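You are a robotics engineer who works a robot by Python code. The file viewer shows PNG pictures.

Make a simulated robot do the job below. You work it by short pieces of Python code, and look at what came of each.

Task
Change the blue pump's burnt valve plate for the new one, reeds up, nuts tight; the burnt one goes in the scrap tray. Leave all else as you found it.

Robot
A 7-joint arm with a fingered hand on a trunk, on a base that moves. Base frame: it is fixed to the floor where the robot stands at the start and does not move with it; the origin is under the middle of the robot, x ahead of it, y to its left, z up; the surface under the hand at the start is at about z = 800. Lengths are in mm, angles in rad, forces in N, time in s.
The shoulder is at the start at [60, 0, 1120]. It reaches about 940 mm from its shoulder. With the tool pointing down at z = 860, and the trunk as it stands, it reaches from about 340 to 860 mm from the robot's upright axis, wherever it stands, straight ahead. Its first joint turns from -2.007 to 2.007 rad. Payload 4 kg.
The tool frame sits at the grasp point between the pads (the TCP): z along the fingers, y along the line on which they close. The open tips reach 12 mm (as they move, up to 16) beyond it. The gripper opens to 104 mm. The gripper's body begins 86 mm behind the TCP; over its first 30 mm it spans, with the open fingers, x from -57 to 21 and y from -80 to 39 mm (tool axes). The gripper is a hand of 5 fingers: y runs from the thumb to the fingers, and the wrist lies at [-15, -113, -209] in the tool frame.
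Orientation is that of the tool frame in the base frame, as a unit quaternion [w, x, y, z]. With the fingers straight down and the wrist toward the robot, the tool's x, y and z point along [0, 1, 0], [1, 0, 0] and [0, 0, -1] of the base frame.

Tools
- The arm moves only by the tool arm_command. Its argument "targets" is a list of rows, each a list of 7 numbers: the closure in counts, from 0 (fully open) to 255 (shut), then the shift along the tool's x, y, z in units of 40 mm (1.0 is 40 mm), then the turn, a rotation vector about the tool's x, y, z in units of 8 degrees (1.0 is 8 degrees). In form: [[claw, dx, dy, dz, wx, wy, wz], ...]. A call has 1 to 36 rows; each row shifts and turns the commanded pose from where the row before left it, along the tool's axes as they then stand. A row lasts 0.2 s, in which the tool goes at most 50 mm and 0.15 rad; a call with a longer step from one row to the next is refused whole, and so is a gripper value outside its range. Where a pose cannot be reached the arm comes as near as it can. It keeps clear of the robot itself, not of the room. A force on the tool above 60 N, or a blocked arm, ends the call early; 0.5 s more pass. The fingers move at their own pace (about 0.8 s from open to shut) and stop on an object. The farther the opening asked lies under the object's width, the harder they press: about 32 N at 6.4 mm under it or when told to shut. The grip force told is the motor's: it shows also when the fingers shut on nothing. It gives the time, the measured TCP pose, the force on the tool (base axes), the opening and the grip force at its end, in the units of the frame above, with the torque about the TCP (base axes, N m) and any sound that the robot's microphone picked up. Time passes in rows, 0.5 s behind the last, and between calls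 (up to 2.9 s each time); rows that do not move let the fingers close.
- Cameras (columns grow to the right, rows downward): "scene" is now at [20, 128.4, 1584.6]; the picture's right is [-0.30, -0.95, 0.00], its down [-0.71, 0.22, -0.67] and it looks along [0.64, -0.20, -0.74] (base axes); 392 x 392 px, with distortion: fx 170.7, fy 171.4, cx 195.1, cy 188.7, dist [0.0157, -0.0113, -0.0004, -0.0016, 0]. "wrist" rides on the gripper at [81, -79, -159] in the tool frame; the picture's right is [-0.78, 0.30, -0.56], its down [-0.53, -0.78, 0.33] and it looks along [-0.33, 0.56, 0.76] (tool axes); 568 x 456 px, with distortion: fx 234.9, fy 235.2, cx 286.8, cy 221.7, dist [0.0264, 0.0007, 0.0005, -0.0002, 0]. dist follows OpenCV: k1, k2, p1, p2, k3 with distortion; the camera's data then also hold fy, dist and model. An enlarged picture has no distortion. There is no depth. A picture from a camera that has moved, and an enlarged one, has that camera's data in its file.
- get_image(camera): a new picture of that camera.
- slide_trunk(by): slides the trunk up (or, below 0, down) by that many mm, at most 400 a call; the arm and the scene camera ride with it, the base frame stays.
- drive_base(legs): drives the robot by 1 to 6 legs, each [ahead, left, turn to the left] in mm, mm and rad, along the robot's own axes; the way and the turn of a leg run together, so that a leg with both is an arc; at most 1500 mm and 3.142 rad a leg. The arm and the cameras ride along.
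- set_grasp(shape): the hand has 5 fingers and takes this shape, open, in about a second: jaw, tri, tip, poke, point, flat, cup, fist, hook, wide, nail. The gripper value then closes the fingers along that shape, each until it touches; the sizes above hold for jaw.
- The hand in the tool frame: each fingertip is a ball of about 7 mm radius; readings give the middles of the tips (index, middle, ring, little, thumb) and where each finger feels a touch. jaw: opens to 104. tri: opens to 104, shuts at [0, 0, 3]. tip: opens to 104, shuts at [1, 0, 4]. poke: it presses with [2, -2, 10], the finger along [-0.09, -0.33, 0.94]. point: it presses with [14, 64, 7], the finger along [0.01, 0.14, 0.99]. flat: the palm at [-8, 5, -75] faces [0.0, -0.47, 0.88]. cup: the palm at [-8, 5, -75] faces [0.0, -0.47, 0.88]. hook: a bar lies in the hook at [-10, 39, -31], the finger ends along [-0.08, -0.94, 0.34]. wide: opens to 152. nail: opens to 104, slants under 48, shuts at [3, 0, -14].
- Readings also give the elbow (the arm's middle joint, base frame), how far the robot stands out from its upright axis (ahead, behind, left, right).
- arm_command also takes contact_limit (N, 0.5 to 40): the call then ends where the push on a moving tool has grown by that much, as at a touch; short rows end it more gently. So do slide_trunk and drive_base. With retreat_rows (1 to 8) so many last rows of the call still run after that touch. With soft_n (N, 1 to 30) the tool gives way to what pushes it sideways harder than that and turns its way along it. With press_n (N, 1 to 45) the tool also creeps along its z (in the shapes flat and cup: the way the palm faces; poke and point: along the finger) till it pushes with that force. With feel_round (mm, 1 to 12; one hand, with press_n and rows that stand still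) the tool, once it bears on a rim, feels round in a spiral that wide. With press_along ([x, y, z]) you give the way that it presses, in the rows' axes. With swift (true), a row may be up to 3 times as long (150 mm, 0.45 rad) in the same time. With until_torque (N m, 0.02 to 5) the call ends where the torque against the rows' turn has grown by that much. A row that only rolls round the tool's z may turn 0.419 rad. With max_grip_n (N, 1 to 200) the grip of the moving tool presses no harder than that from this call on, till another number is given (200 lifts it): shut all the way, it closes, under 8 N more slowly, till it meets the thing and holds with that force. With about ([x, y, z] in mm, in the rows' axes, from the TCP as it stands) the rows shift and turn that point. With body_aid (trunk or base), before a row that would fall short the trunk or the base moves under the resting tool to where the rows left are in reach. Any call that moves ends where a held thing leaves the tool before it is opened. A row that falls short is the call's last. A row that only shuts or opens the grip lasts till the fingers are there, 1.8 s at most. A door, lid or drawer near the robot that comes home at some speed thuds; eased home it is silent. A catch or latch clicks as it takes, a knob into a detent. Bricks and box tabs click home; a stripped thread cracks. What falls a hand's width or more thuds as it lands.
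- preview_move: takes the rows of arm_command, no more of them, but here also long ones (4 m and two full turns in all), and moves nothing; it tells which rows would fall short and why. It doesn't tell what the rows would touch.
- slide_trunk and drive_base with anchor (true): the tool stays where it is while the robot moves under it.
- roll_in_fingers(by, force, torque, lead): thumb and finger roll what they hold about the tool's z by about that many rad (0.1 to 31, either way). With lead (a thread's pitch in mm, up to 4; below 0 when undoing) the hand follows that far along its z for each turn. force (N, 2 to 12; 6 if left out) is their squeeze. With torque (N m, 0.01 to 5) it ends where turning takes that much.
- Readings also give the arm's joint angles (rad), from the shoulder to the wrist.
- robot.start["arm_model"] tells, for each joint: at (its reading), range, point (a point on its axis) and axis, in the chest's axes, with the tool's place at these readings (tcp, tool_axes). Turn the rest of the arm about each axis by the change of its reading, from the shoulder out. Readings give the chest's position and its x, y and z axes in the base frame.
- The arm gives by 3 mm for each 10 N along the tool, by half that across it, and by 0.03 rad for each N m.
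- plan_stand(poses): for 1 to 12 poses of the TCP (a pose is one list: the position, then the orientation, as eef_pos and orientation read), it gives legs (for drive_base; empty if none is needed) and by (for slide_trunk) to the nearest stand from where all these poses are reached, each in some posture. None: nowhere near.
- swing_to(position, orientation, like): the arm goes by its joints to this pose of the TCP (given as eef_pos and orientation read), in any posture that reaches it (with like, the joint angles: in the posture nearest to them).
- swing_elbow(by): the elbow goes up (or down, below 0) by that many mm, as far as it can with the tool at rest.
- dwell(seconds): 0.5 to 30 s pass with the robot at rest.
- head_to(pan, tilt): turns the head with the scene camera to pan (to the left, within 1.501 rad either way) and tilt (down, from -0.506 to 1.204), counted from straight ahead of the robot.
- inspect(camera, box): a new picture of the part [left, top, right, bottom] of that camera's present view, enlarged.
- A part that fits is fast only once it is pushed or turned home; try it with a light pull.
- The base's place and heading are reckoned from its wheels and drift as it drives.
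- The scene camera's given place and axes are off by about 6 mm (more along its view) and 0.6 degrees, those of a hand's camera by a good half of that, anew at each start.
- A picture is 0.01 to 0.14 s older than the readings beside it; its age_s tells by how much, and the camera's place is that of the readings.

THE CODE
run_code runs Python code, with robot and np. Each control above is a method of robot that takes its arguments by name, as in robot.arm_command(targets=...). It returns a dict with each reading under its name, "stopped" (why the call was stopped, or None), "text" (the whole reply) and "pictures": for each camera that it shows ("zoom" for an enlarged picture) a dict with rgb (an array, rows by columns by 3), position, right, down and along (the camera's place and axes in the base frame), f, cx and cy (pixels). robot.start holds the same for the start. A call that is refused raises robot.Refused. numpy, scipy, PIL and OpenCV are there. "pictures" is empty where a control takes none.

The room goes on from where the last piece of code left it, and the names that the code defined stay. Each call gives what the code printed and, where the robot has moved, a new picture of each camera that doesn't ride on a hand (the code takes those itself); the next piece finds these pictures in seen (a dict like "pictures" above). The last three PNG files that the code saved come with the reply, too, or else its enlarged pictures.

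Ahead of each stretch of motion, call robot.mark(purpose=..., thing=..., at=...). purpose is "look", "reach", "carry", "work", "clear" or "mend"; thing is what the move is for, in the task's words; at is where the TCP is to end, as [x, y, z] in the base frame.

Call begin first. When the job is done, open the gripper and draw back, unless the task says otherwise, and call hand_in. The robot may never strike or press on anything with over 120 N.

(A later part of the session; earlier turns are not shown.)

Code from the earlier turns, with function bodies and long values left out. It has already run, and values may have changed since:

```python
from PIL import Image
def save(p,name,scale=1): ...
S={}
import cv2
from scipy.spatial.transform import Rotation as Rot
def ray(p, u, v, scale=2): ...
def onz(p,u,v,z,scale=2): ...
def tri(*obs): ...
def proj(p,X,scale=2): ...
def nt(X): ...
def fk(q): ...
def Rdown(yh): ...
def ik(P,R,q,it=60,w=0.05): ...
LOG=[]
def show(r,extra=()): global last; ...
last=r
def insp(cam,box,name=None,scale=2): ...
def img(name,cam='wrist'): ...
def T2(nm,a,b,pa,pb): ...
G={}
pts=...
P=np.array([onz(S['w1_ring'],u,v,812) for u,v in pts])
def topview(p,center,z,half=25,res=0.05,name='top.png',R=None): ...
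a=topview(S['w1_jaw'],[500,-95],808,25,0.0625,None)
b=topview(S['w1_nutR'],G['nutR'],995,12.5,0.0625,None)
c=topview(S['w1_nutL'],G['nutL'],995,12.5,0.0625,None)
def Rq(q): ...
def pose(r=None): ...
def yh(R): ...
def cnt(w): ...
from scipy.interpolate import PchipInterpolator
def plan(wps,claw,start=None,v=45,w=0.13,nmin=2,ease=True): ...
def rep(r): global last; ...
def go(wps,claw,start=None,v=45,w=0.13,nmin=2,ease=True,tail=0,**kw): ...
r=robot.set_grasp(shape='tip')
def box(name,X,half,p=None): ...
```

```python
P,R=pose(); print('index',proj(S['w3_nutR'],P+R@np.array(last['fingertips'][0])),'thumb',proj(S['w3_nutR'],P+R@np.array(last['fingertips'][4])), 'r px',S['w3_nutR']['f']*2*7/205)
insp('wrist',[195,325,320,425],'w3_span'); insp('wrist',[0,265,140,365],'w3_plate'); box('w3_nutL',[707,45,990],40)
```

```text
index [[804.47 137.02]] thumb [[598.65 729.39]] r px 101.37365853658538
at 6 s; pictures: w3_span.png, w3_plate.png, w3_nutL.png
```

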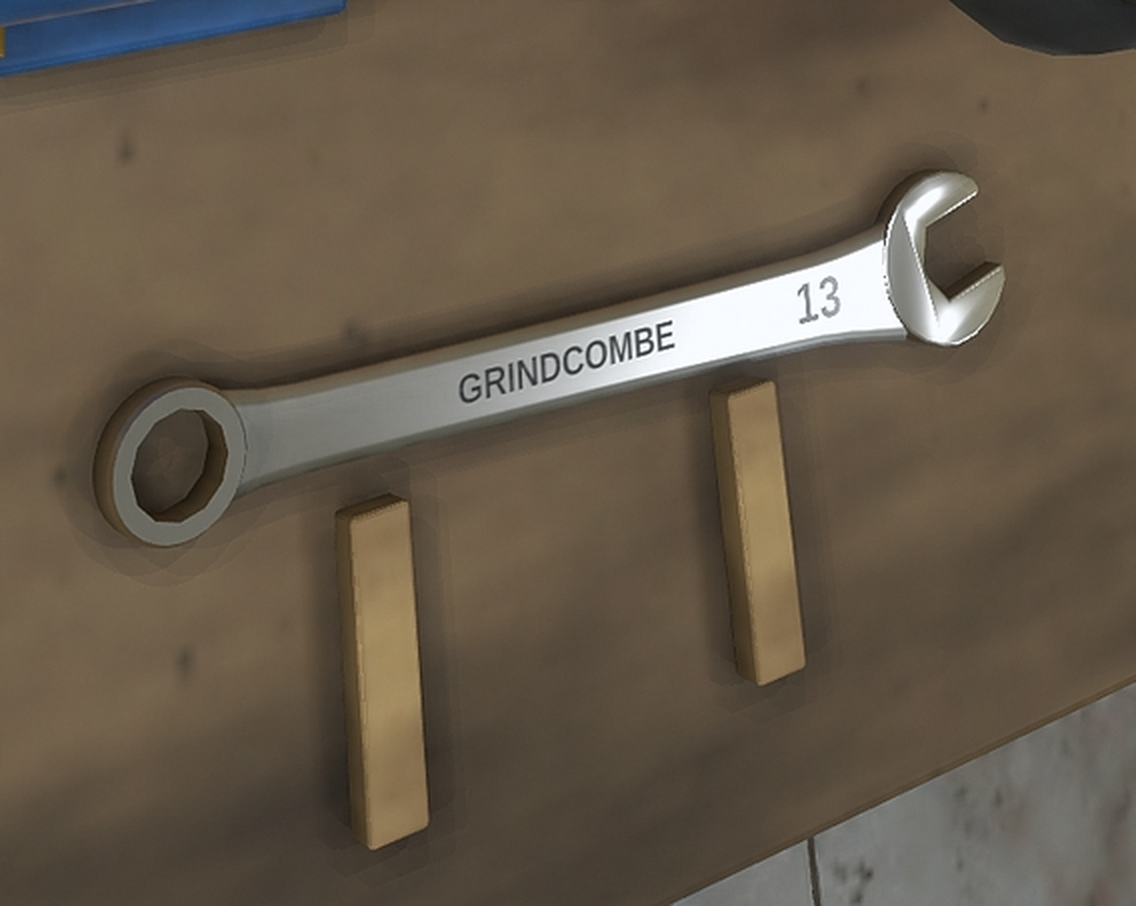

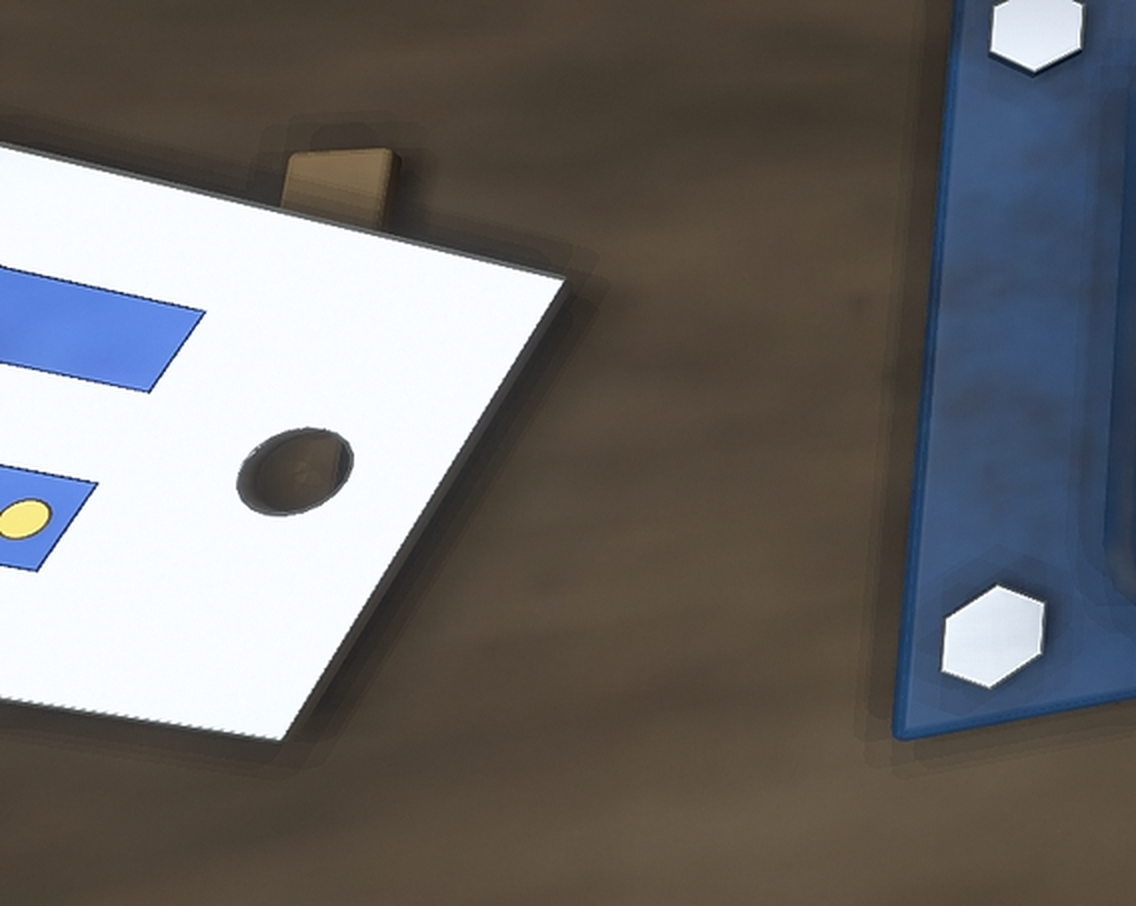

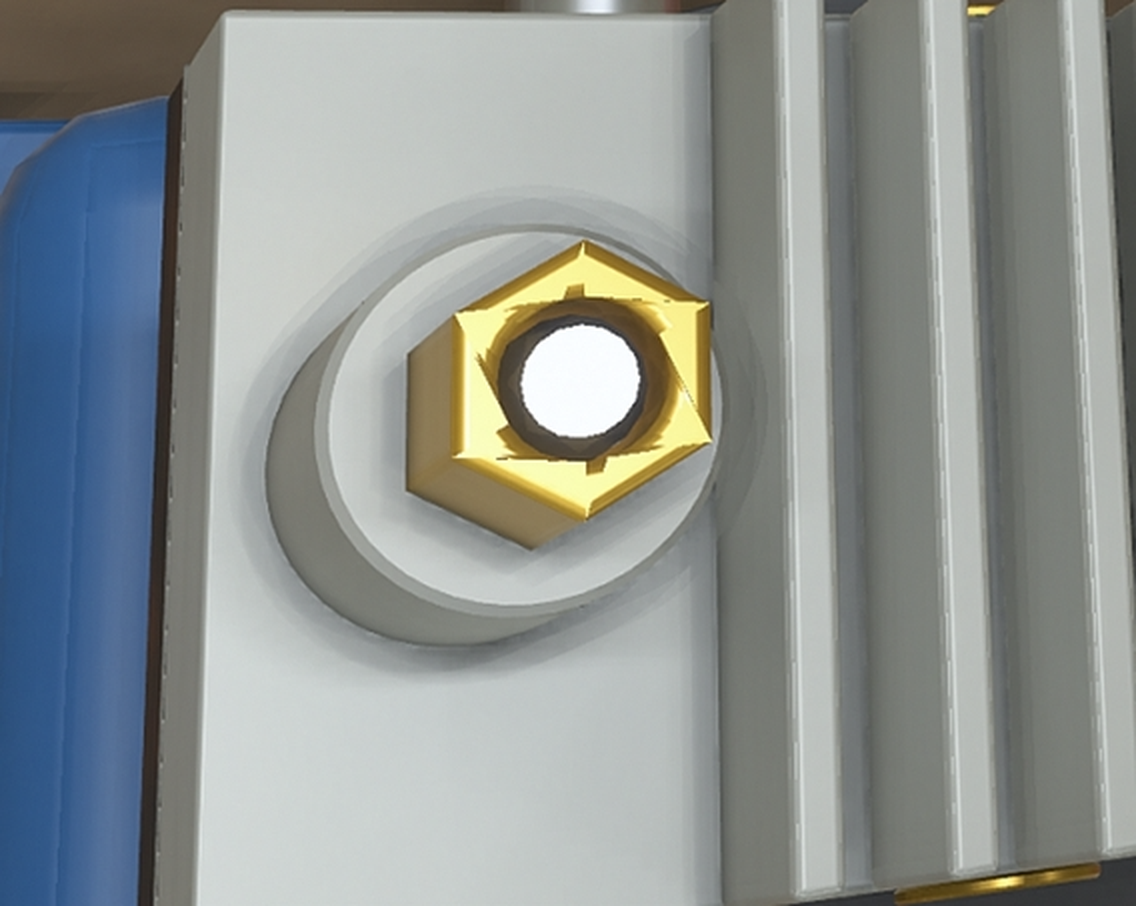

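```python
from scipy.optimize import least_squares
OBS={}
def ob(pic,**kw):
    for k,uv in kw.items(): OBS.setdefault(k,{})[pic]=uv
ob('w0_pump',studL=(488,203),studR=(723,586),nutL=(488,198),nutR=(726,581),hFL=(232,286),hFR=(562,813),hBR=(849,748),hBL=(553,267),hFLb=(216,359),hFRb=(538,871),plFLb=(209,393))
ob('w1_pump',hFL=(244,217),hFR=(604,797),hBR=(864,620),hFLb=(203,262),hFRb=(552,825),plFLb=(184,283))
ob('w1_nutR',studR=(646,429),nutR=(655,423)); ob('w1_nutL',studL=(613,379),nutL=(622,372),hBL=(607,229))
ob('w3_pump',hFL=(136,701),hFR=(841,606),hBR=(808,250),hBL=(151,246),hFLb=(118,705))
ob('w3_nutR',studR=(482,448),nutR=(490,447)); ob('w3_nutL',studL=(581,380),nutL=(585,378))
ob('w0_plate',h1=(541,275),h2=(592,623),c1=(325,156),c2=(727,259),c3=(802,733),c4=(387,658),riv=(501,501),riv2=(628,390))
ob('w1_plate',h1=(503,255),h2=(562,584),c1=(330,178),c2=(643,207),c3=(728,653),c4=(408,655),riv=(487,482),riv2=(576,353))
ob('w3_plate',h2=(295,471),c3=(567,278),c4=(283,741),riv=(23,519))
ob('w0_span',ring=(436,147),s1a=(204,367),s1b=(431,282),s2a=(389,659),s2b=(605,554),dot1=(300,220),dot2=(907,746),dot3=(872,297))
ob('w1_span',ring=(412,139),s1a=(208,441),s1b=(417,294),s2a=(402,741),s2b=(597,578),dot1=(281,237),dot2=(885,729),dot3=(821,209))
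ob('w3_span',ring=(178,465),s1a=(371,850),s1b=(353,517),s2a=(759,686),s2b=(726,396),dot1=(185,660))
TOOLOBS=[('w3_nutR',np.array([-0.4,21.4,3.8]),(803,128),6.)]
for k in S:
    if k.startswith('w0'): S[k]['tcp']=np.array(robot.start['eef_pos']); S[k]['quat']=robot.start['orientation']
def camM(p): return np.stack([p['right'],p['down'],p['along']],1)
HE=np.zeros(6); VP={}
def corr(p,he=None,vp=None):
    """camera with the mounting error (he, in camera axes) and a pose error of the view (vp, base axes about the tcp)"""
    he=HE if he is None else he
    M=camM(p); o=np.array(p['position'])+M@he[:3]; M=M@Rot.from_rotvec(he[3:]).as_matrix()
    if vp is not None:
        Rv=Rot.from_rotvec(vp[3:]).as_matrix(); o=p['tcp']+vp[:3]+Rv@(o-p['tcp']); M=Rv@M
    q=dict(p); q['position']=o; q['right'],q['down'],q['along']=M.T; return q
def solve(verbose=True,same_z=(('studL','studR'),('nutL','nutR'),('hFL','hFR','hBR','hBL'),('c1','c2','c3','c4','h1','h2'),('dot1','dot2','dot3'))):
    global HE,VP,PTS
    names=[k for k in OBS if len({p.split('_')[0] for p in OBS[k]})>1]
    views=sorted({p.split('_')[0] for k in names for p in OBS[k]})
    X0=[tri(*[(S[p],*uv) for p,uv in OBS[k].items()])[0] for k in names]
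    def unpack(x): return x[:6],{v:x[6+6*i:12+6*i] for i,v in enumerate(views)},dict(zip(names,x[6+6*len(views):].reshape(-1,3)))
    def res(x,split=False):
        he,vp,X=unpack(x); r=[];C={};d={}
        for k in names:
            for p,uv in OBS[k].items():
                if p not in C: C[p]=corr(S[p],he,vp[p.split('_')[0]])
                e=(proj(C[p],X[k])[0]-uv)/(1.5*max(1,S[p]['f']/1500)); r+=list(e); d[k,p]=e
        for p,Xt,uv,s in TOOLOBS:
            r+=list((proj(corr(S[p],he),S[p]['tcp']+Rq(S[p]['quat'])@Xt)[0]-uv)/s)
        r+=list(he[:3]/2.5)+list(he[3:]/0.005)
        for v in views:
            s=np.array([5,5,.5,.001,.001,.006]) if v=='w0' else np.array([.3,.3,.3,.0012,.0012,.0012])
            r+=list(vp[v]/s)
        for g in same_z:
            g=[k for k in g if k in X]; r+=[(X[k][2]-X[g[0]][2])/0.15 for k in g[1:]]
        return d if split else np.array(r)
    x0=np.r_[np.zeros(6+6*len(views)),np.ravel(X0)]
    o=least_squares(res,x0,loss='soft_l1',x_scale='jac'); HE,VP,PTS=unpack(o.x)
    sd=np.sqrt(np.diag(np.linalg.pinv(o.jac.T@o.jac))); _,_,SD=unpack(sd)
    if verbose:
        print('cost',o.cost,'HE',HE[:3],HE[3:]*1000,'sd',sd[:3],sd[3:6]*1000)
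        for v in views: print(v,VP[v][:3],VP[v][3:]*1000)
        for k in names: print(k,PTS[k],SD[k])
        print([(k,np.round(e,1).tolist()) for k,e in res(o.x,True).items() if np.abs(e).max()>2])
solve()
```

```text
cost 16.873903190054996 HE [ 0.28 -1.08 -2.21] [-8.05 -1.04  0.09] sd [0.6  0.8  2.21] [3.24 2.17 3.88]
w0 [-1.21 -2.25 -0.18] [ 0.1  -0.1  -1.51]
w1 [-0.01 -0.08  0.02] [-0.38  0.83 -0.73]
w3 [0.01 0.08 0.04] [-0.14 -0.33  0.59]
studL [709.66  43.74 989.47] [0.69 1.12 1.1 ]
studR [675.78 -15.42 989.42] [0.49 0.8  1.1 ]
nutL [709.6   43.79 990.53] [0.69 1.12 1.1 ]
nutR [675.68 -15.39 990.52] [0.48 0.8  1.1 ]
hFL [692.56  69.43 958.93] [0.75 1.18 1.11]
hFR [644.8  -13.6  958.92] [0.49 0.75 1.11]
hBR [692.91 -41.24 958.95] [0.56 0.82 1.12]
hBL [740.62  41.86 958.91] [0.82 1.23 1.12]
hFLb [692.39  69.51 943.07] [0.77 1.19 1.14]
hFRb [644.72 -13.83 942.78] [0.68 0.82 1.38]
plFLb [692.04  69.45 935.71] [0.88 1.18 1.28]
h1 [805.37 182.3  815.49] [1.61 2.1  1.55]
h2 [752.24 139.51 815.5 ] [1.26 1.73 1.55]
c1 [798.32 212.26 815.49] [1.69 2.22 1.54]
c2 [833.33 168.97 815.48] [1.67 2.13 1.55]
c3 [758.81 109.06 815.48] [1.18 1.61 1.55]
c4 [723.79 152.37 815.51] [1.22 1.72 1.54]
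riv [761.53 159.98 815.95] [1.37 1.86 1.63]
riv2 [795.87 161.86 815.98] [1.65 1.99 1.79]
ring [572.27  33.5  808.05] [0.73 0.95 1.52]
s1a [507.55  38.53 806.3 ] [0.91 1.03 1.51]
s1b [545.69  16.69 806.4 ] [0.74 0.91 1.52]
s2a [472.59 -22.45 806.09] [0.97 0.97 1.62]
s2b [510.69 -44.14 805.84] [0.77 0.83 1.63]
dot1 [546.25  45.18 799.05] [0.83 1.02 1.6 ]
dot2 [ 504.82 -121.86  799.05] [0.85 0.85 1.61]
dot3 [597.85 -59.05 799.05] [0.64 0.74 1.6 ]
[(('s2a', 'w1_span'), [0.0, 2.2])]
at 6 s; pictures: none, as the robot has not moved
```

```python
go([([676.0,-15.7,988.5],Rdown(-60))],cnt(24),v=14)
w4=img('w4'); box('w4_nutR',[675,-15,988],40); box('w4_pump',[690,15,975],100)
P,R=pose(); c=corr(S['w4_nutR']); print(proj(c,PTS['nutR']),proj(c,PTS['studR']),proj(c,P+R@np.array(last['fingertips'][0])))
```

```text
4 rows
t 7.3 stop None P [675.3 -15.8 988.5] yh -59.87 zax [   -4.    -1. -1000.] F [-0.8, 0.8, 0.0] T [0.01, 0.01, -0.01] w 22.2 g 0.0 {"joints allow a turn about the tool's z of": [2.269, -3.84]}
   tips [[-0.3, 18.2, 4.1], [-8.8, -4.3, -47.7], [-25.0, -7.0, -54.9], [-36.1, -8.2, -61.0], [0.1, -19.4, 3.0]] q [-0.159, 0.588, -0.482, 1.716, -0.461, 0.489, 1.216] chest [104.4, 166.7, 1120.4]
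[[587.13 415.6 ]] [[576.02 417.51]] [[632.32 179.59]]
at 7 s; pictures: scene, w4.png, w4_nutR.png, w4_pump.png
```

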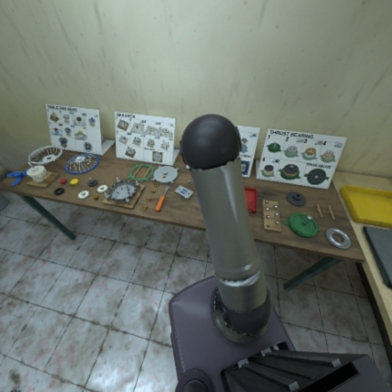

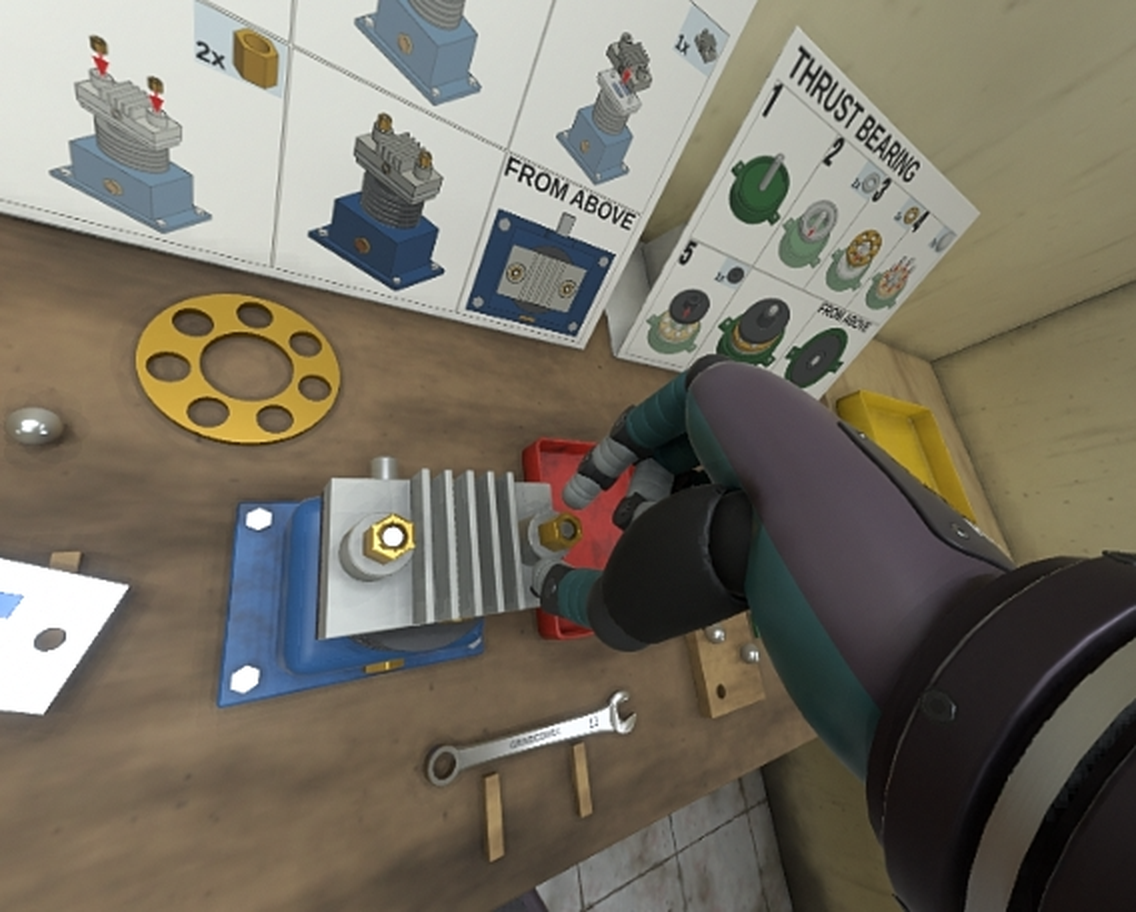

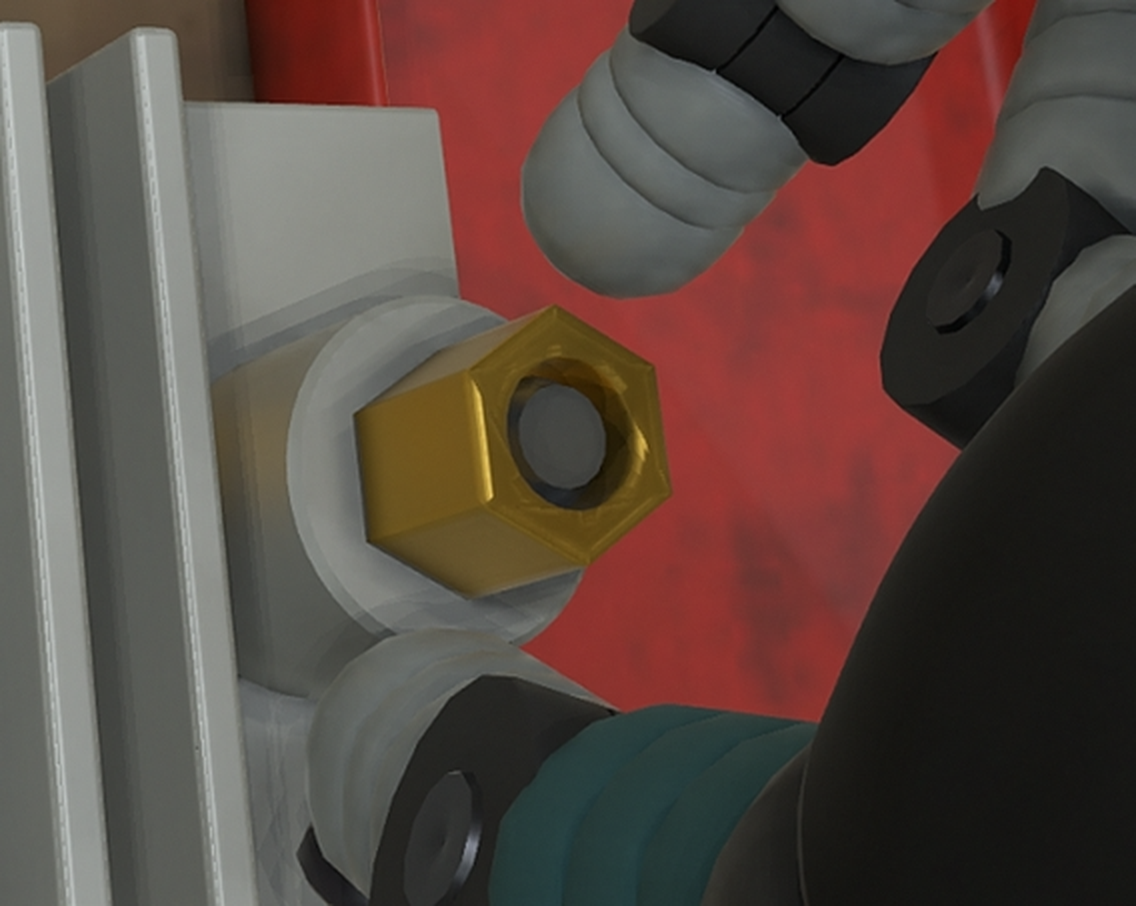

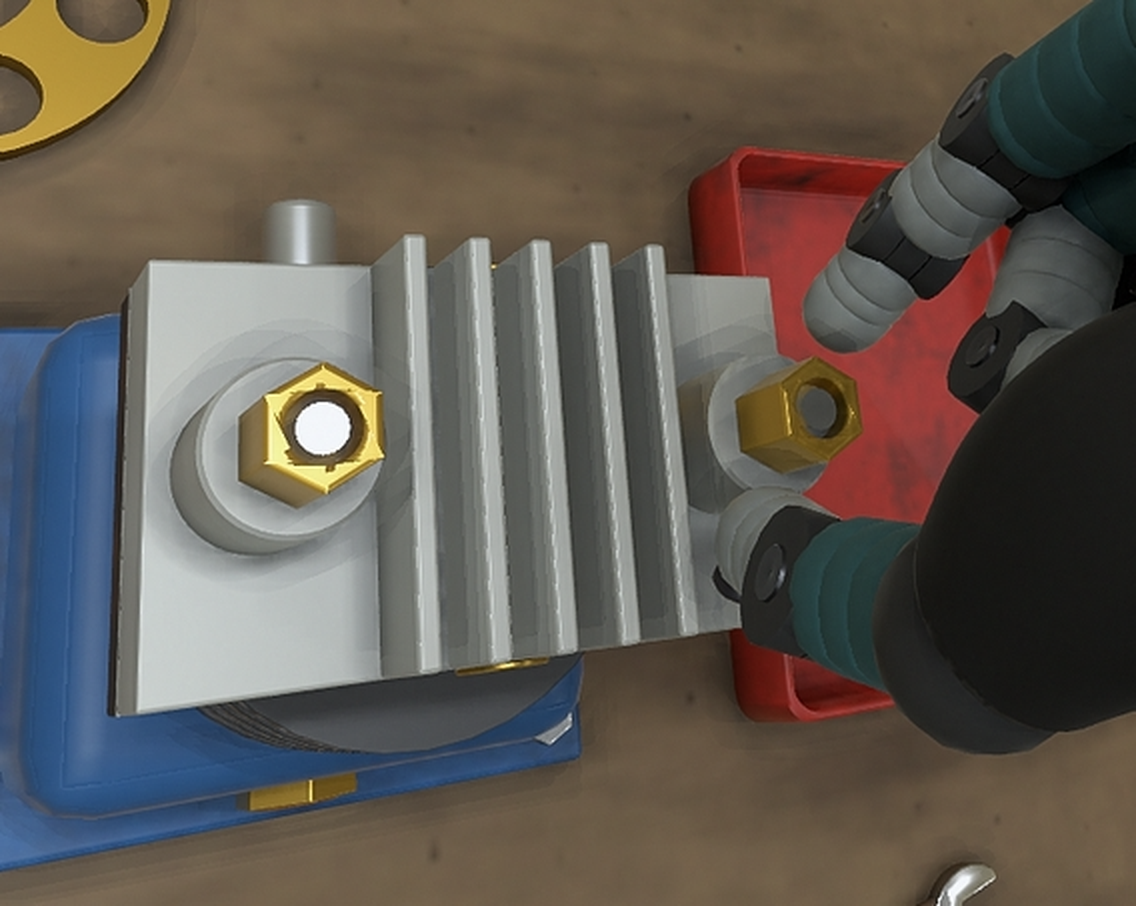

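```python
ob('w4_nutR',studR=(563,436),nutR=(576,432)); ob('w4_pump',studL=(323,428),nutL=(326,427),hFL=(136,712),hBL=(150,261),hBR=(769,278),hFLb=(117,716))
ob('w4',ring=(444,765),s1a=(491,861),s2a=(582,817),h2=(49,639),c3=(129,586),c4=(44,714))
TOOLOBS.append(('w4_nutR',np.array([-0.3,18.2,4.1]),(631,187),6.))
import inspect as _i
SIG=np.array([.4,.4,.4,.002,.002,.002])
def solve(verbose=True,same_z=(('studL','studR'),('nutL','nutR'),('hFL','hFR','hBR','hBL'),('c1','c2','c3','c4','h1','h2'),('dot1','dot2','dot3'))):
    global HE,VP,PTS
    names=[k for k in OBS if len({p.split('_')[0] for p in OBS[k]})>1]
    views=sorted({p.split('_')[0] for k in names for p in OBS[k]})
    X0=[PTS[k] if k in PTS else tri(*[(corr(S[p]),*uv) for p,uv in OBS[k].items()])[0] for k in names]
    def unpack(x): return x[:6],{v:x[6+6*i:12+6*i] for i,v in enumerate(views)},dict(zip(names,x[6+6*len(views):].reshape(-1,3)))
    bypic={}
    for k in names:
        for p,uv in OBS[k].items(): bypic.setdefault(p,[]).append((k,uv))
    def res(x,split=False):
        he,vp,X=unpack(x); r=[];d={}
        for p,l in bypic.items():
            e=(proj(corr(S[p],he,vp[p.split('_')[0]]),np.array([X[k] for k,_ in l]))-np.array([uv for _,uv in l]))/(1.5*max(1,S[p]['f']/1500)); r+=list(e.ravel())
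            if split:
                for (k,_),ee in zip(l,e): d[k,p]=ee
        for p,Xt,uv,s in TOOLOBS:
            r+=list((proj(corr(S[p],he),S[p]['tcp']+Rq(S[p]['quat'])@Xt)[0]-uv)/s)
        r+=list(he[:3]/2.5)+list(he[3:]/0.005)
        for v in views:
            s=np.array([5,5,.6,.002,.002,.006]) if v=='w0' else SIG
            r+=list(vp[v]/s)
        for g in same_z:
            g=[k for k in g if k in X]; r+=[(X[k][2]-X[g[0]][2])/0.15 for k in g[1:]]
        return d if split else np.array(r)
    x0=np.r_[HE,np.ravel([VP.get(v,np.zeros(6)) for v in views]),np.ravel(X0)]
    o=least_squares(res,x0,loss='soft_l1',x_scale='jac'); HE,VP,PTS=unpack(o.x)
    sd=np.sqrt(np.diag(np.linalg.pinv(o.jac.T@o.jac))); _,_,SD=unpack(sd)
    print('cost',o.cost,'HE',HE[:3],HE[3:]*1000,'sd',sd[:3],sd[3:6]*1000)
    if verbose:
        for v in views: print(v,VP[v][:3],VP[v][3:]*1000)
        for k in names: print(k,PTS[k],SD[k])
    print([(k,np.round(e,1).tolist()) for k,e in res(o.x,True).items() if np.abs(e).max()>2])
def truepose(v):
    p=S[v]; vp=VP[v]; return p['tcp']+vp[:3],Rot.from_rotvec(vp[3:]).as_matrix()@Rq(p['quat'])
def intool(v,X):
    P,R=truepose(v); return R.T@(X-P)
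solve()
print('nut top in tool',intool('w4',PTS['nutR']))
```

```text
cost 20.47267798581693 HE [ 0.36 -1.22 -2.2 ] [-7.23 -1.5  -1.58] sd [0.55 0.74 2.2 ] [3.58 2.44 4.23]
w0 [-1.09 -2.26 -0.13] [ 0.05 -0.02 -1.6 ]
w1 [-0.07 -0.01 -0.07] [ 0.04  1.25 -0.9 ]
w3 [-0.15  0.63 -0.08] [-0.07 -0.99  0.57]
w4 [ 0.25 -0.51  0.23] [-0.24  1.13  0.32]
studL [709.63  44.19 989.53] [0.6  1.18 1.13]
studR [675.85 -14.94 989.46] [0.42 0.91 1.13]
nutL [709.56  44.24 990.62] [0.6  1.18 1.13]
nutR [675.78 -14.97 990.61] [0.41 0.91 1.13]
hFL [692.5   69.89 958.98] [0.68 1.22 1.12]
hFR [644.91 -13.23 958.98] [0.44 0.85 1.12]
hBR [693.02 -40.77 959.01] [0.49 0.94 1.13]
hBL [740.55  42.36 958.98] [0.73 1.3  1.13]
hFLb [692.29  69.96 943.15] [0.7  1.23 1.14]
hFRb [644.84 -13.47 942.8 ] [0.65 0.9  1.38]
plFLb [691.98  69.88 935.75] [0.83 1.22 1.27]
h1 [805.13 182.93 815.36] [1.63 2.12 1.54]
h2 [752.11 140.06 815.36] [1.26 1.75 1.53]
c1 [798.03 212.88 815.36] [1.72 2.22 1.53]
c2 [833.11 169.65 815.36] [1.69 2.17 1.54]
c3 [758.72 109.62 815.35] [1.17 1.65 1.53]
c4 [723.61 152.85 815.38] [1.22 1.73 1.53]
riv [761.36 160.55 815.81] [1.38 1.87 1.62]
riv2 [795.63 162.45 815.91] [1.67 2.02 1.8 ]
ring [572.3   33.7  807.93] [0.7  1.02 1.49]
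s1a [507.56  38.6  806.2 ] [0.86 1.11 1.5 ]
s1b [545.75  16.84 806.31] [0.71 0.99 1.5 ]
s2a [472.7  -22.46 805.95] [0.94 1.07 1.61]
s2b [510.84 -44.07 805.74] [0.77 0.94 1.63]
dot1 [546.25  45.34 798.97] [0.79 1.09 1.58]
dot2 [ 505.1  -121.82  798.97] [0.93 0.97 1.59]
dot3 [598.03 -58.82 798.98] [0.69 0.87 1.59]
[(('s2a', 'w1_span'), [0.1, 2.1])]
nut top in tool [ 0.86 -1.06 -1.88]
at 7 s; pictures: none, as the robot has not moved
```

```python
robot.mark(purpose='work',thing='right nut',at=[675.5,-15.5,989])
r=robot.roll_in_fingers(by=-3.5,force=10,lead=-1.25); rep(r); print(r['text'])
w5=img('w5'); box('w5_nutR',[675,-15,988],40)
```

```text
t 20.7 stop None P [675.5 -13.3 990.3] yh 139.95 zax [   -4.     3. -1000.] F [-0.2, -0.4, 0.6] T [-0.02, -0.01, 0.0] w 14.6 g 0.1 {'mean force': [0.04, -0.03, -0.22], 'fingers rolled': -3.491, 'strokes': 2}
   tips [[0.8, 14.0, 4.4], [-8.8, -4.3, -47.7], [-25.0, -7.0, -54.9], [-36.2, -8.5, -61.8], [-0.1, -16.1, 3.6]] q [0.648, 1.23, 0.923, 0.684, -0.483, 2.005, -2.498] chest [104.5, 165.9, 1118.7]
clock: 20.7
eef_pos: [675.5, -13.3, 990.3]
orientation: [-0.001, -0.422, 0.906, 0.002]
contact_force: [-0.2, -0.4, 0.6]
mean force: [0.04, -0.03, -0.22]
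ft_torque: [-0.02, -0.01, 0.0]
width: 14.6
grip_force: 0.1
shape: tip
fingertips: [[0.8, 14.0, 4.4], [-8.8, -4.3, -47.7], [-25.0, -7.0, -54.9], [-36.2, -8.5, -61.8], [-0.1, -16.1, 3.6]]
joint angles: [0.648, 1.23, 0.923, 0.684, -0.483, 2.005, -2.498]
elbow: [424.8, -31.5, 1235.9]
trunk travel left (down, up): [-700.0, 290.0]
robot x, y, heading: [101.1, 168.8, -0.002]
stands out: [729.0, 276.0, 276.0, 293.0]
chest position: [104.5, 165.9, 1118.7]
chest axes: [[1.0, -0.0024, -0.002], [0.0024, 1.0, 0.0004], [0.002, -0.0004, 1.0]]
head pan, tilt: [-0.305, 0.84]
fingers rolled: -3.491
strokes: 2
at 21 s; pictures: scene, w5.png, w5_nutR.png
```

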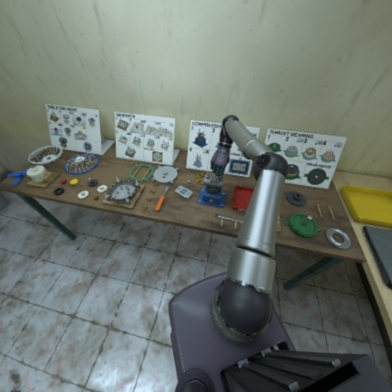

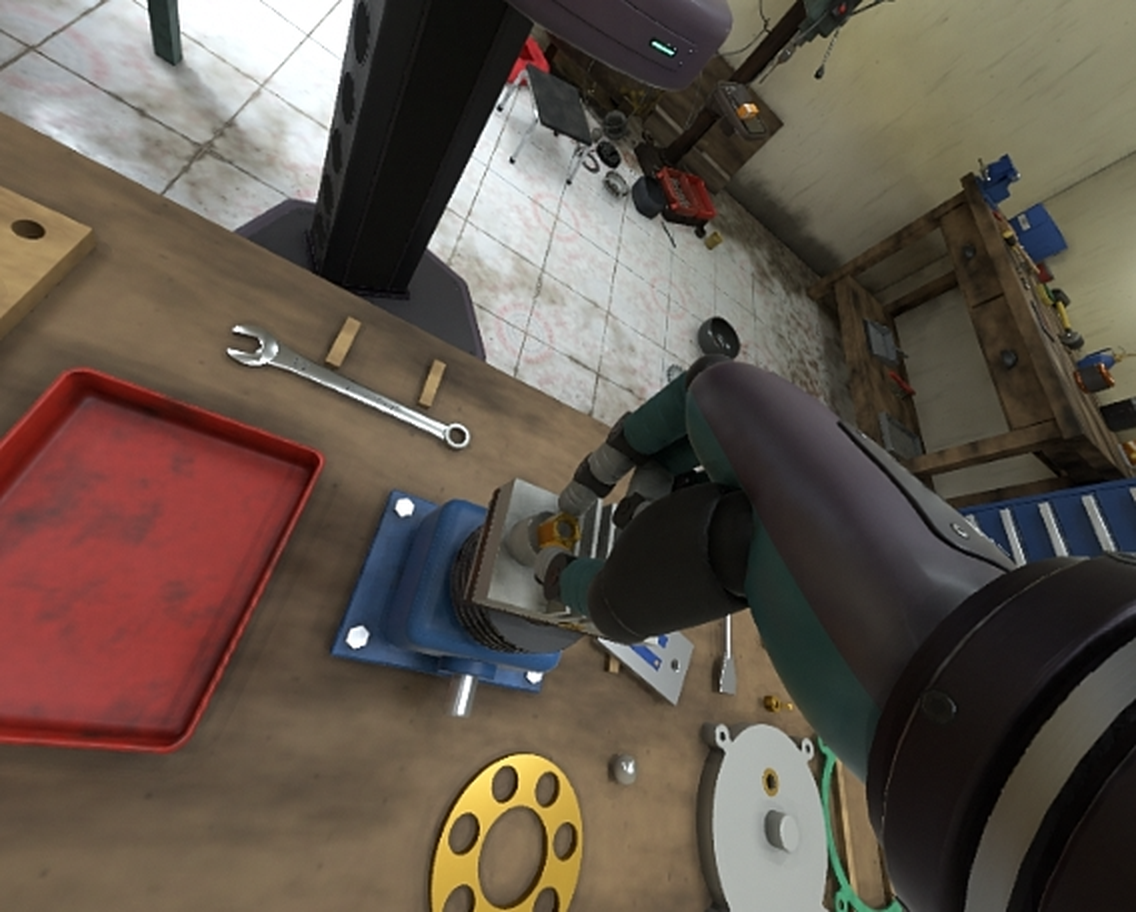

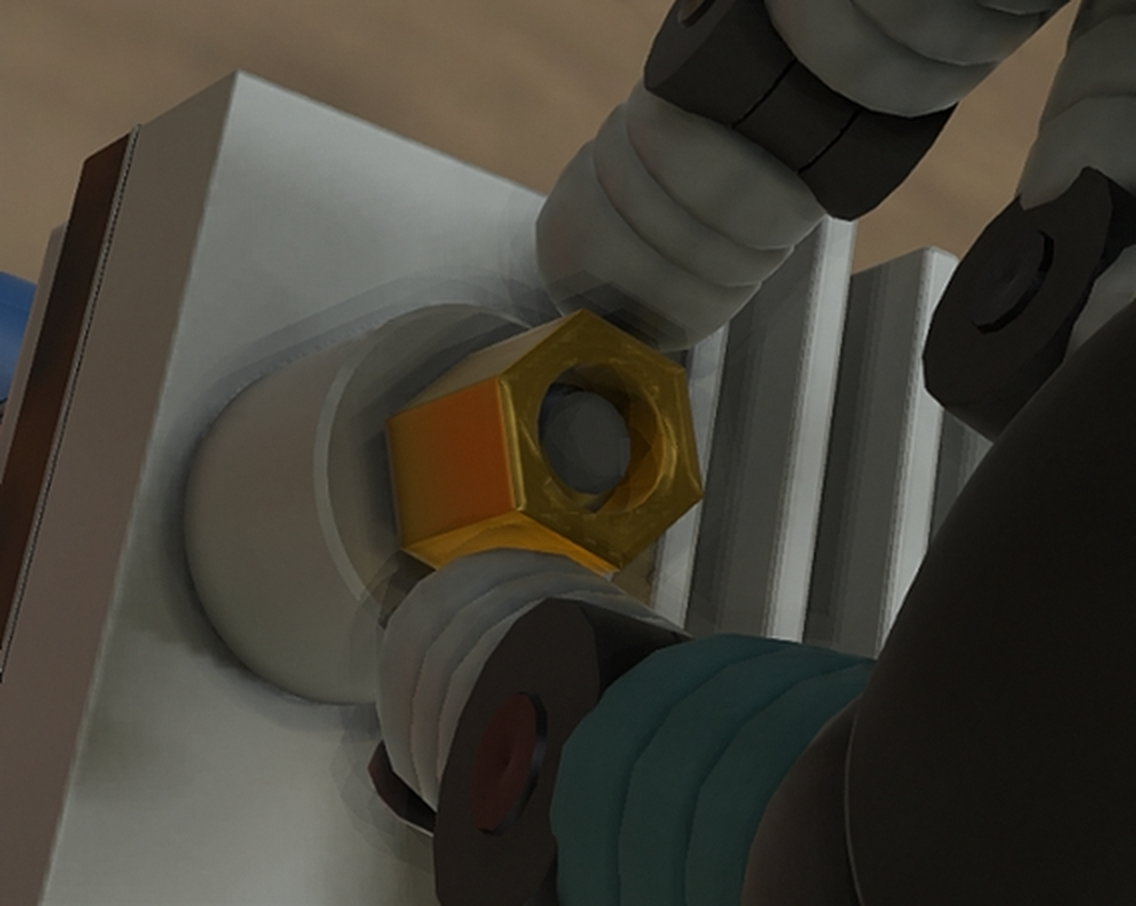

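```python
insp('wrist',[90,130,290,370],'w5_all'); insp('wrist',[105,150,245,245],'w5_span')
```

```text
at 21 s; pictures: w5_all.png, w5_span.png
```

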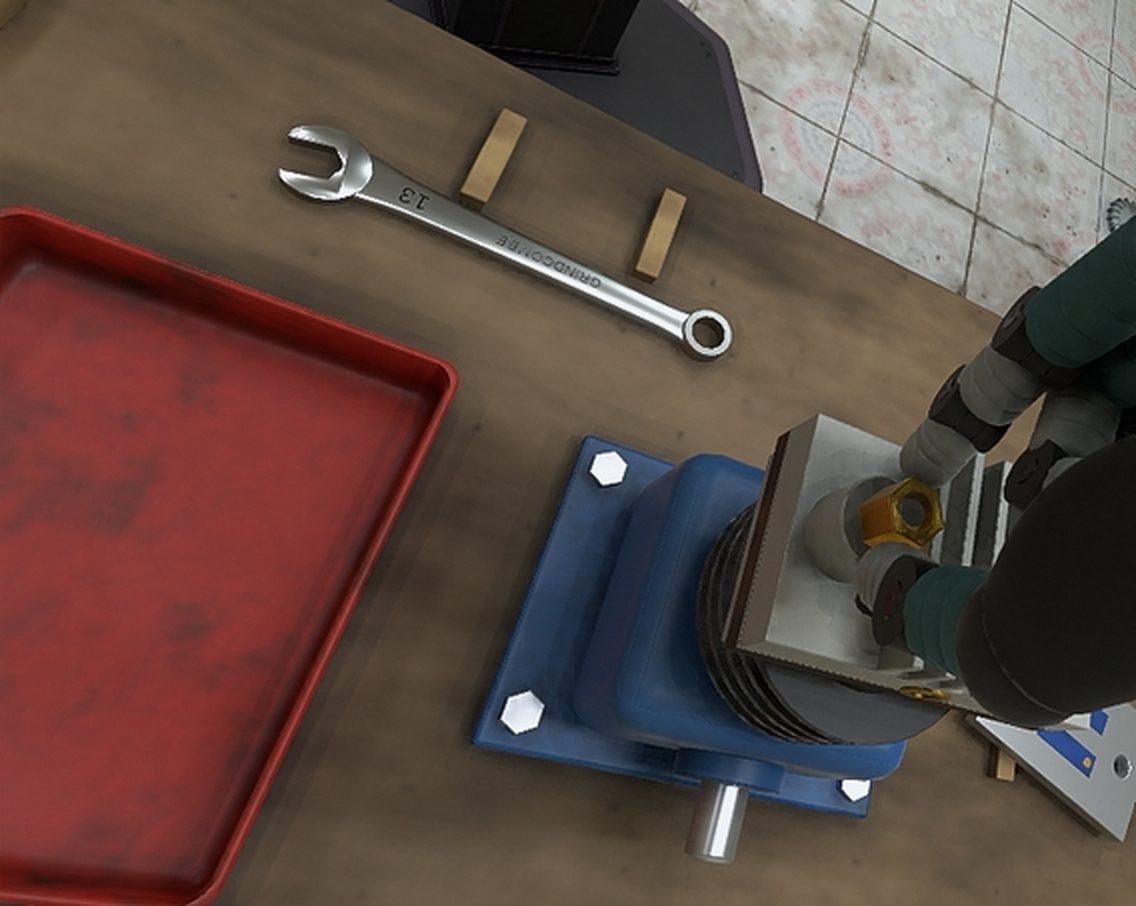

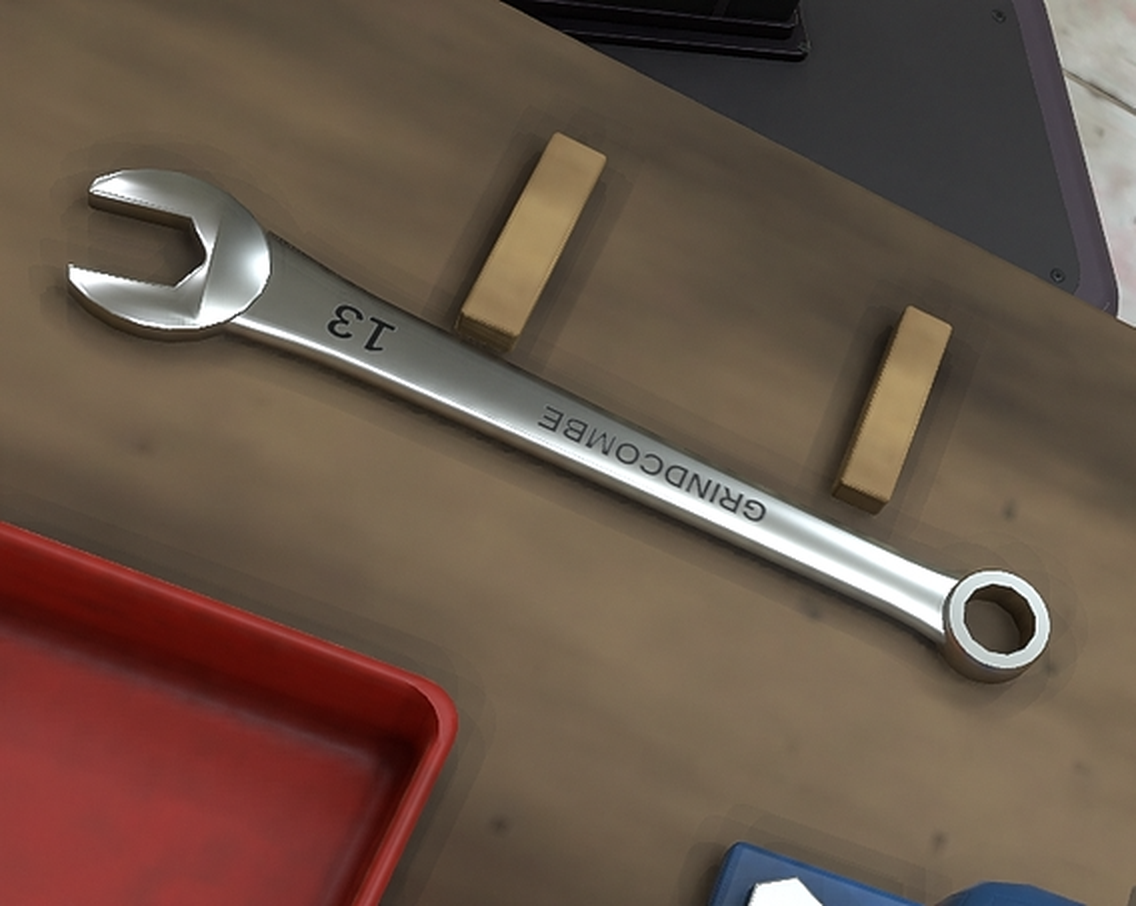

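```python
ob('w5_span',ring=(999,619),s1a=(953,325),s1b=(887,503),s2a=(607,158),s2b=(515,336),dot1=(1009,510),dot3=(499,825))
ob('w5_all',hFR=(820,415),hBR=(764,655),boltFR=(608,467),riv2=(1087,763),h1=(1124,767),c2=(1122,838))
ob('w0_span',boltFR=(792,114)); ob('w1_span',boltFR=(745,31))
ob('w5_nutR',studR=(583,441),hFR=(238,71),hFRb=(137,128))
solve()
def cam(pic): return corr(S[pic],HE,VP.get(pic.split('_')[0]))
def z_on_axis(pic,uv,xy):
    o,d=ray(cam(pic),*uv); s=np.dot(np.array(xy[:2])-o[:2],d[:2])/np.dot(d[:2],d[:2]); X=o+s*d; return X[2],np.linalg.norm(X[:2]-xy[:2])
print(z_on_axis('w5_nutR',(603,436),PTS['studR']), intool('w5',PTS['studR']))
```

```text
cost 38.98548196095771 HE [ 0.67 -0.95 -2.15] [-7.03 -2.65 -1.34] sd [0.45 0.62 1.1 ] [2.6  1.89 3.39]
w0 [-0.98 -2.14 -0.18] [-0.34 -0.05 -1.62]
w1 [-0.13 -0.03 -0.07] [ 0.01  0.96 -0.85]
w3 [-0.26  0.58  0.  ] [-0.06 -0.69  0.44]
w4 [ 0.16 -0.53  0.33] [-0.28  1.27  0.22]
w5 [ 0.23  0.03 -0.12] [-0.84  0.43  0.08]
studL [709.29  44.18 989.59] [0.44 0.47 0.68]
studR [675.48 -14.97 989.48] [0.28 0.35 0.66]
nutL [709.21  44.24 990.74] [0.44 0.47 0.67]
nutR [675.45 -14.93 990.72] [0.29 0.36 0.67]
hFL [692.18  69.9  959.08] [0.49 0.48 0.71]
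hFR [644.65 -13.14 959.1 ] [0.29 0.32 0.7 ]
hBR [692.78 -40.76 959.07] [0.36 0.43 0.71]
hBL [740.22  42.38 959.08] [0.53 0.56 0.72]
hFLb [691.96  69.98 943.3 ] [0.51 0.48 0.78]
hFRb [644.36 -13.04 943.4 ] [0.31 0.36 0.77]
plFLb [691.65  69.91 935.9 ] [0.67 0.5  0.96]
h1 [804.87 183.12 815.49] [1.23 1.05 1.23]
h2 [751.82 140.22 815.48] [0.93 0.81 1.23]
c1 [797.72 213.04 815.49] [1.32 1.11 1.23]
c2 [832.68 169.81 815.5 ] [1.27 1.09 1.23]
c3 [758.43 109.77 815.47] [0.85 0.75 1.23]
c4 [723.33 153.   815.5 ] [0.91 0.8  1.23]
riv [761.09 160.72 815.88] [1.04 0.9  1.32]
riv2 [795.6  162.73 815.71] [1.26 1.02 1.45]
ring [572.01  33.77 807.78] [0.5  0.56 1.2 ]
s1a [507.39  38.78 806.5 ] [0.64 0.77 1.19]
s1b [545.58  16.99 806.28] [0.53 0.62 1.19]
s2a [472.67 -22.22 806.09] [0.76 0.85 1.24]
s2b [510.56 -44.   806.11] [0.64 0.71 1.24]
dot1 [545.93  45.45 798.96] [0.58 0.67 1.22]
dot2 [ 504.93 -121.65  798.96] [0.81 0.83 1.23]
dot3 [597.81 -58.76 798.96] [0.48 0.49 1.22]
boltFR [622.72 -19.75 812.34] [0.47 0.47 1.38]
[(('hFRb', 'w0_pump'), [-3.1, -1.0]), (('hBR', 'w5_all'), [0.5, -9.7]), (('c2', 'w5_all'), [-0.0, 2.1]), (('s2b', 'w3_span'), [2.1, -0.7])]
(np.float64(991.4396608444331), np.float64(0.017262932706723973)) [ 1.46 -0.91  0.7 ]
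at 21 s; pictures: none, as the robot has not moved
```

```python
r=robot.roll_in_fingers(by=-12.6,force=8,lead=-1.25); rep(r)
w6=img('w6'); box('w6_nutR',[675,-15,990],40)
```

```text
t 90.8 stop None P [676.8 -14.6 993. ] yh 120.13 zax [    7.     6. -1000.] F [-0.1, 0.1, -0.4] T [-0.02, 0.03, 0.0] w 14.0 g 0.0 {'mean force': [-0.78, 0.21, -0.31], 'fingers rolled': -12.217, 'strokes': 5}
   tips [[0.8, 14.0, 4.4], [-7.9, -2.6, -58.8], [-24.9, -3.6, -65.3], [-36.8, -6.6, -71.3], [0.0, -14.6, 3.6]] q [0.745, 1.185, 0.909, 0.782, -0.318, 1.836, -2.217] chest [104.4, 165.8, 1118.7]
at 91 s; pictures: scene, w6.png, w6_nutR.png
```

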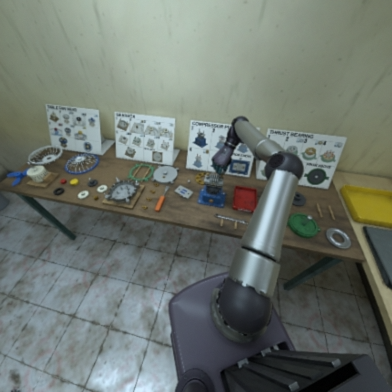

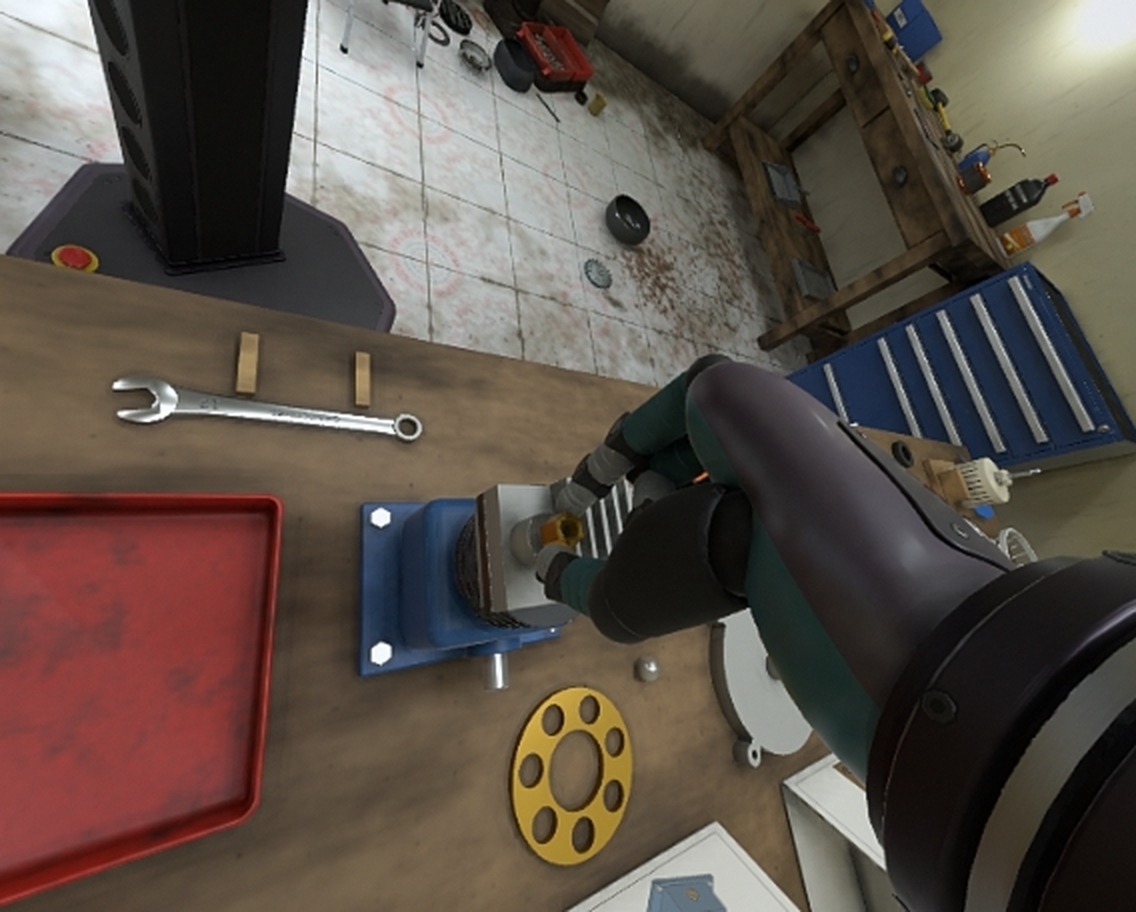

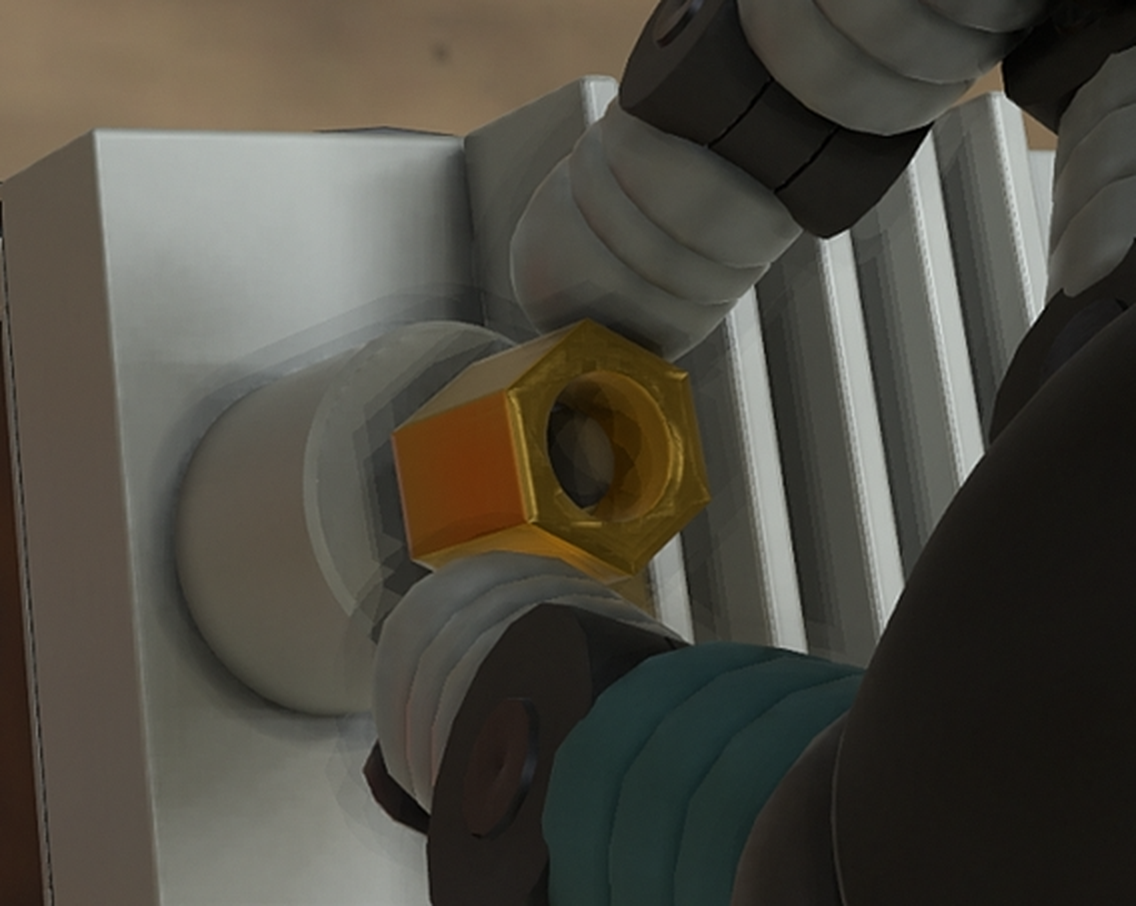

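```python
r=robot.roll_in_fingers(by=-25,force=8,lead=-1.25); rep(r); print(r['text'][-400:])
w7=img('w7'); box('w7_nutR',[675,-15,994],40)
```

```text
t 110.4 stop it has come off its thread and is still held P [677.2 -14.8 998.4] yh 140.05 zax [    4.     6. -1000.] F [0.4, -0.7, 0.7] T [0.01, -0.01, 0.01] w 6.7 g 8.0 {'touch': [[-0.1, 7.5, 3.7], None, None, None, [-0.1, -5.9, 2.7]], 'fingers rolled': -3.491, 'strokes': 2}
   tips [[1.7, 11.4, 3.9], [-7.9, -2.0, -57.8], [-25.0, -4.2, -66.0], [-36.6, -4.4, -69.8], [-0.2, -11.8, 2.6]] q [0.634, 1.204, 0.852, 0.675, -0.422, 2.007, -2.527] chest [104.6, 166.3, 1120.4]
lbow: [426.6, -25.8, 1244.7]
trunk travel left (down, up): [-700.0, 290.0]
robot x, y, heading: [101.1, 168.8, -0.002]
stands out: [728.0, 276.0, 276.0, 294.0]
chest position: [104.6, 166.3, 1120.4]
chest axes: [[1.0, -0.0024, -0.002], [0.0024, 1.0, 0.0004], [0.002, -0.0004, 1.0]]
head pan, tilt: [-0.305, 0.84]
fingers rolled: -3.491
strokes: 2
stopped: it has come off its thread and is still held
at 110 s; pictures: scene, w7.png, w7_nutR.png
```

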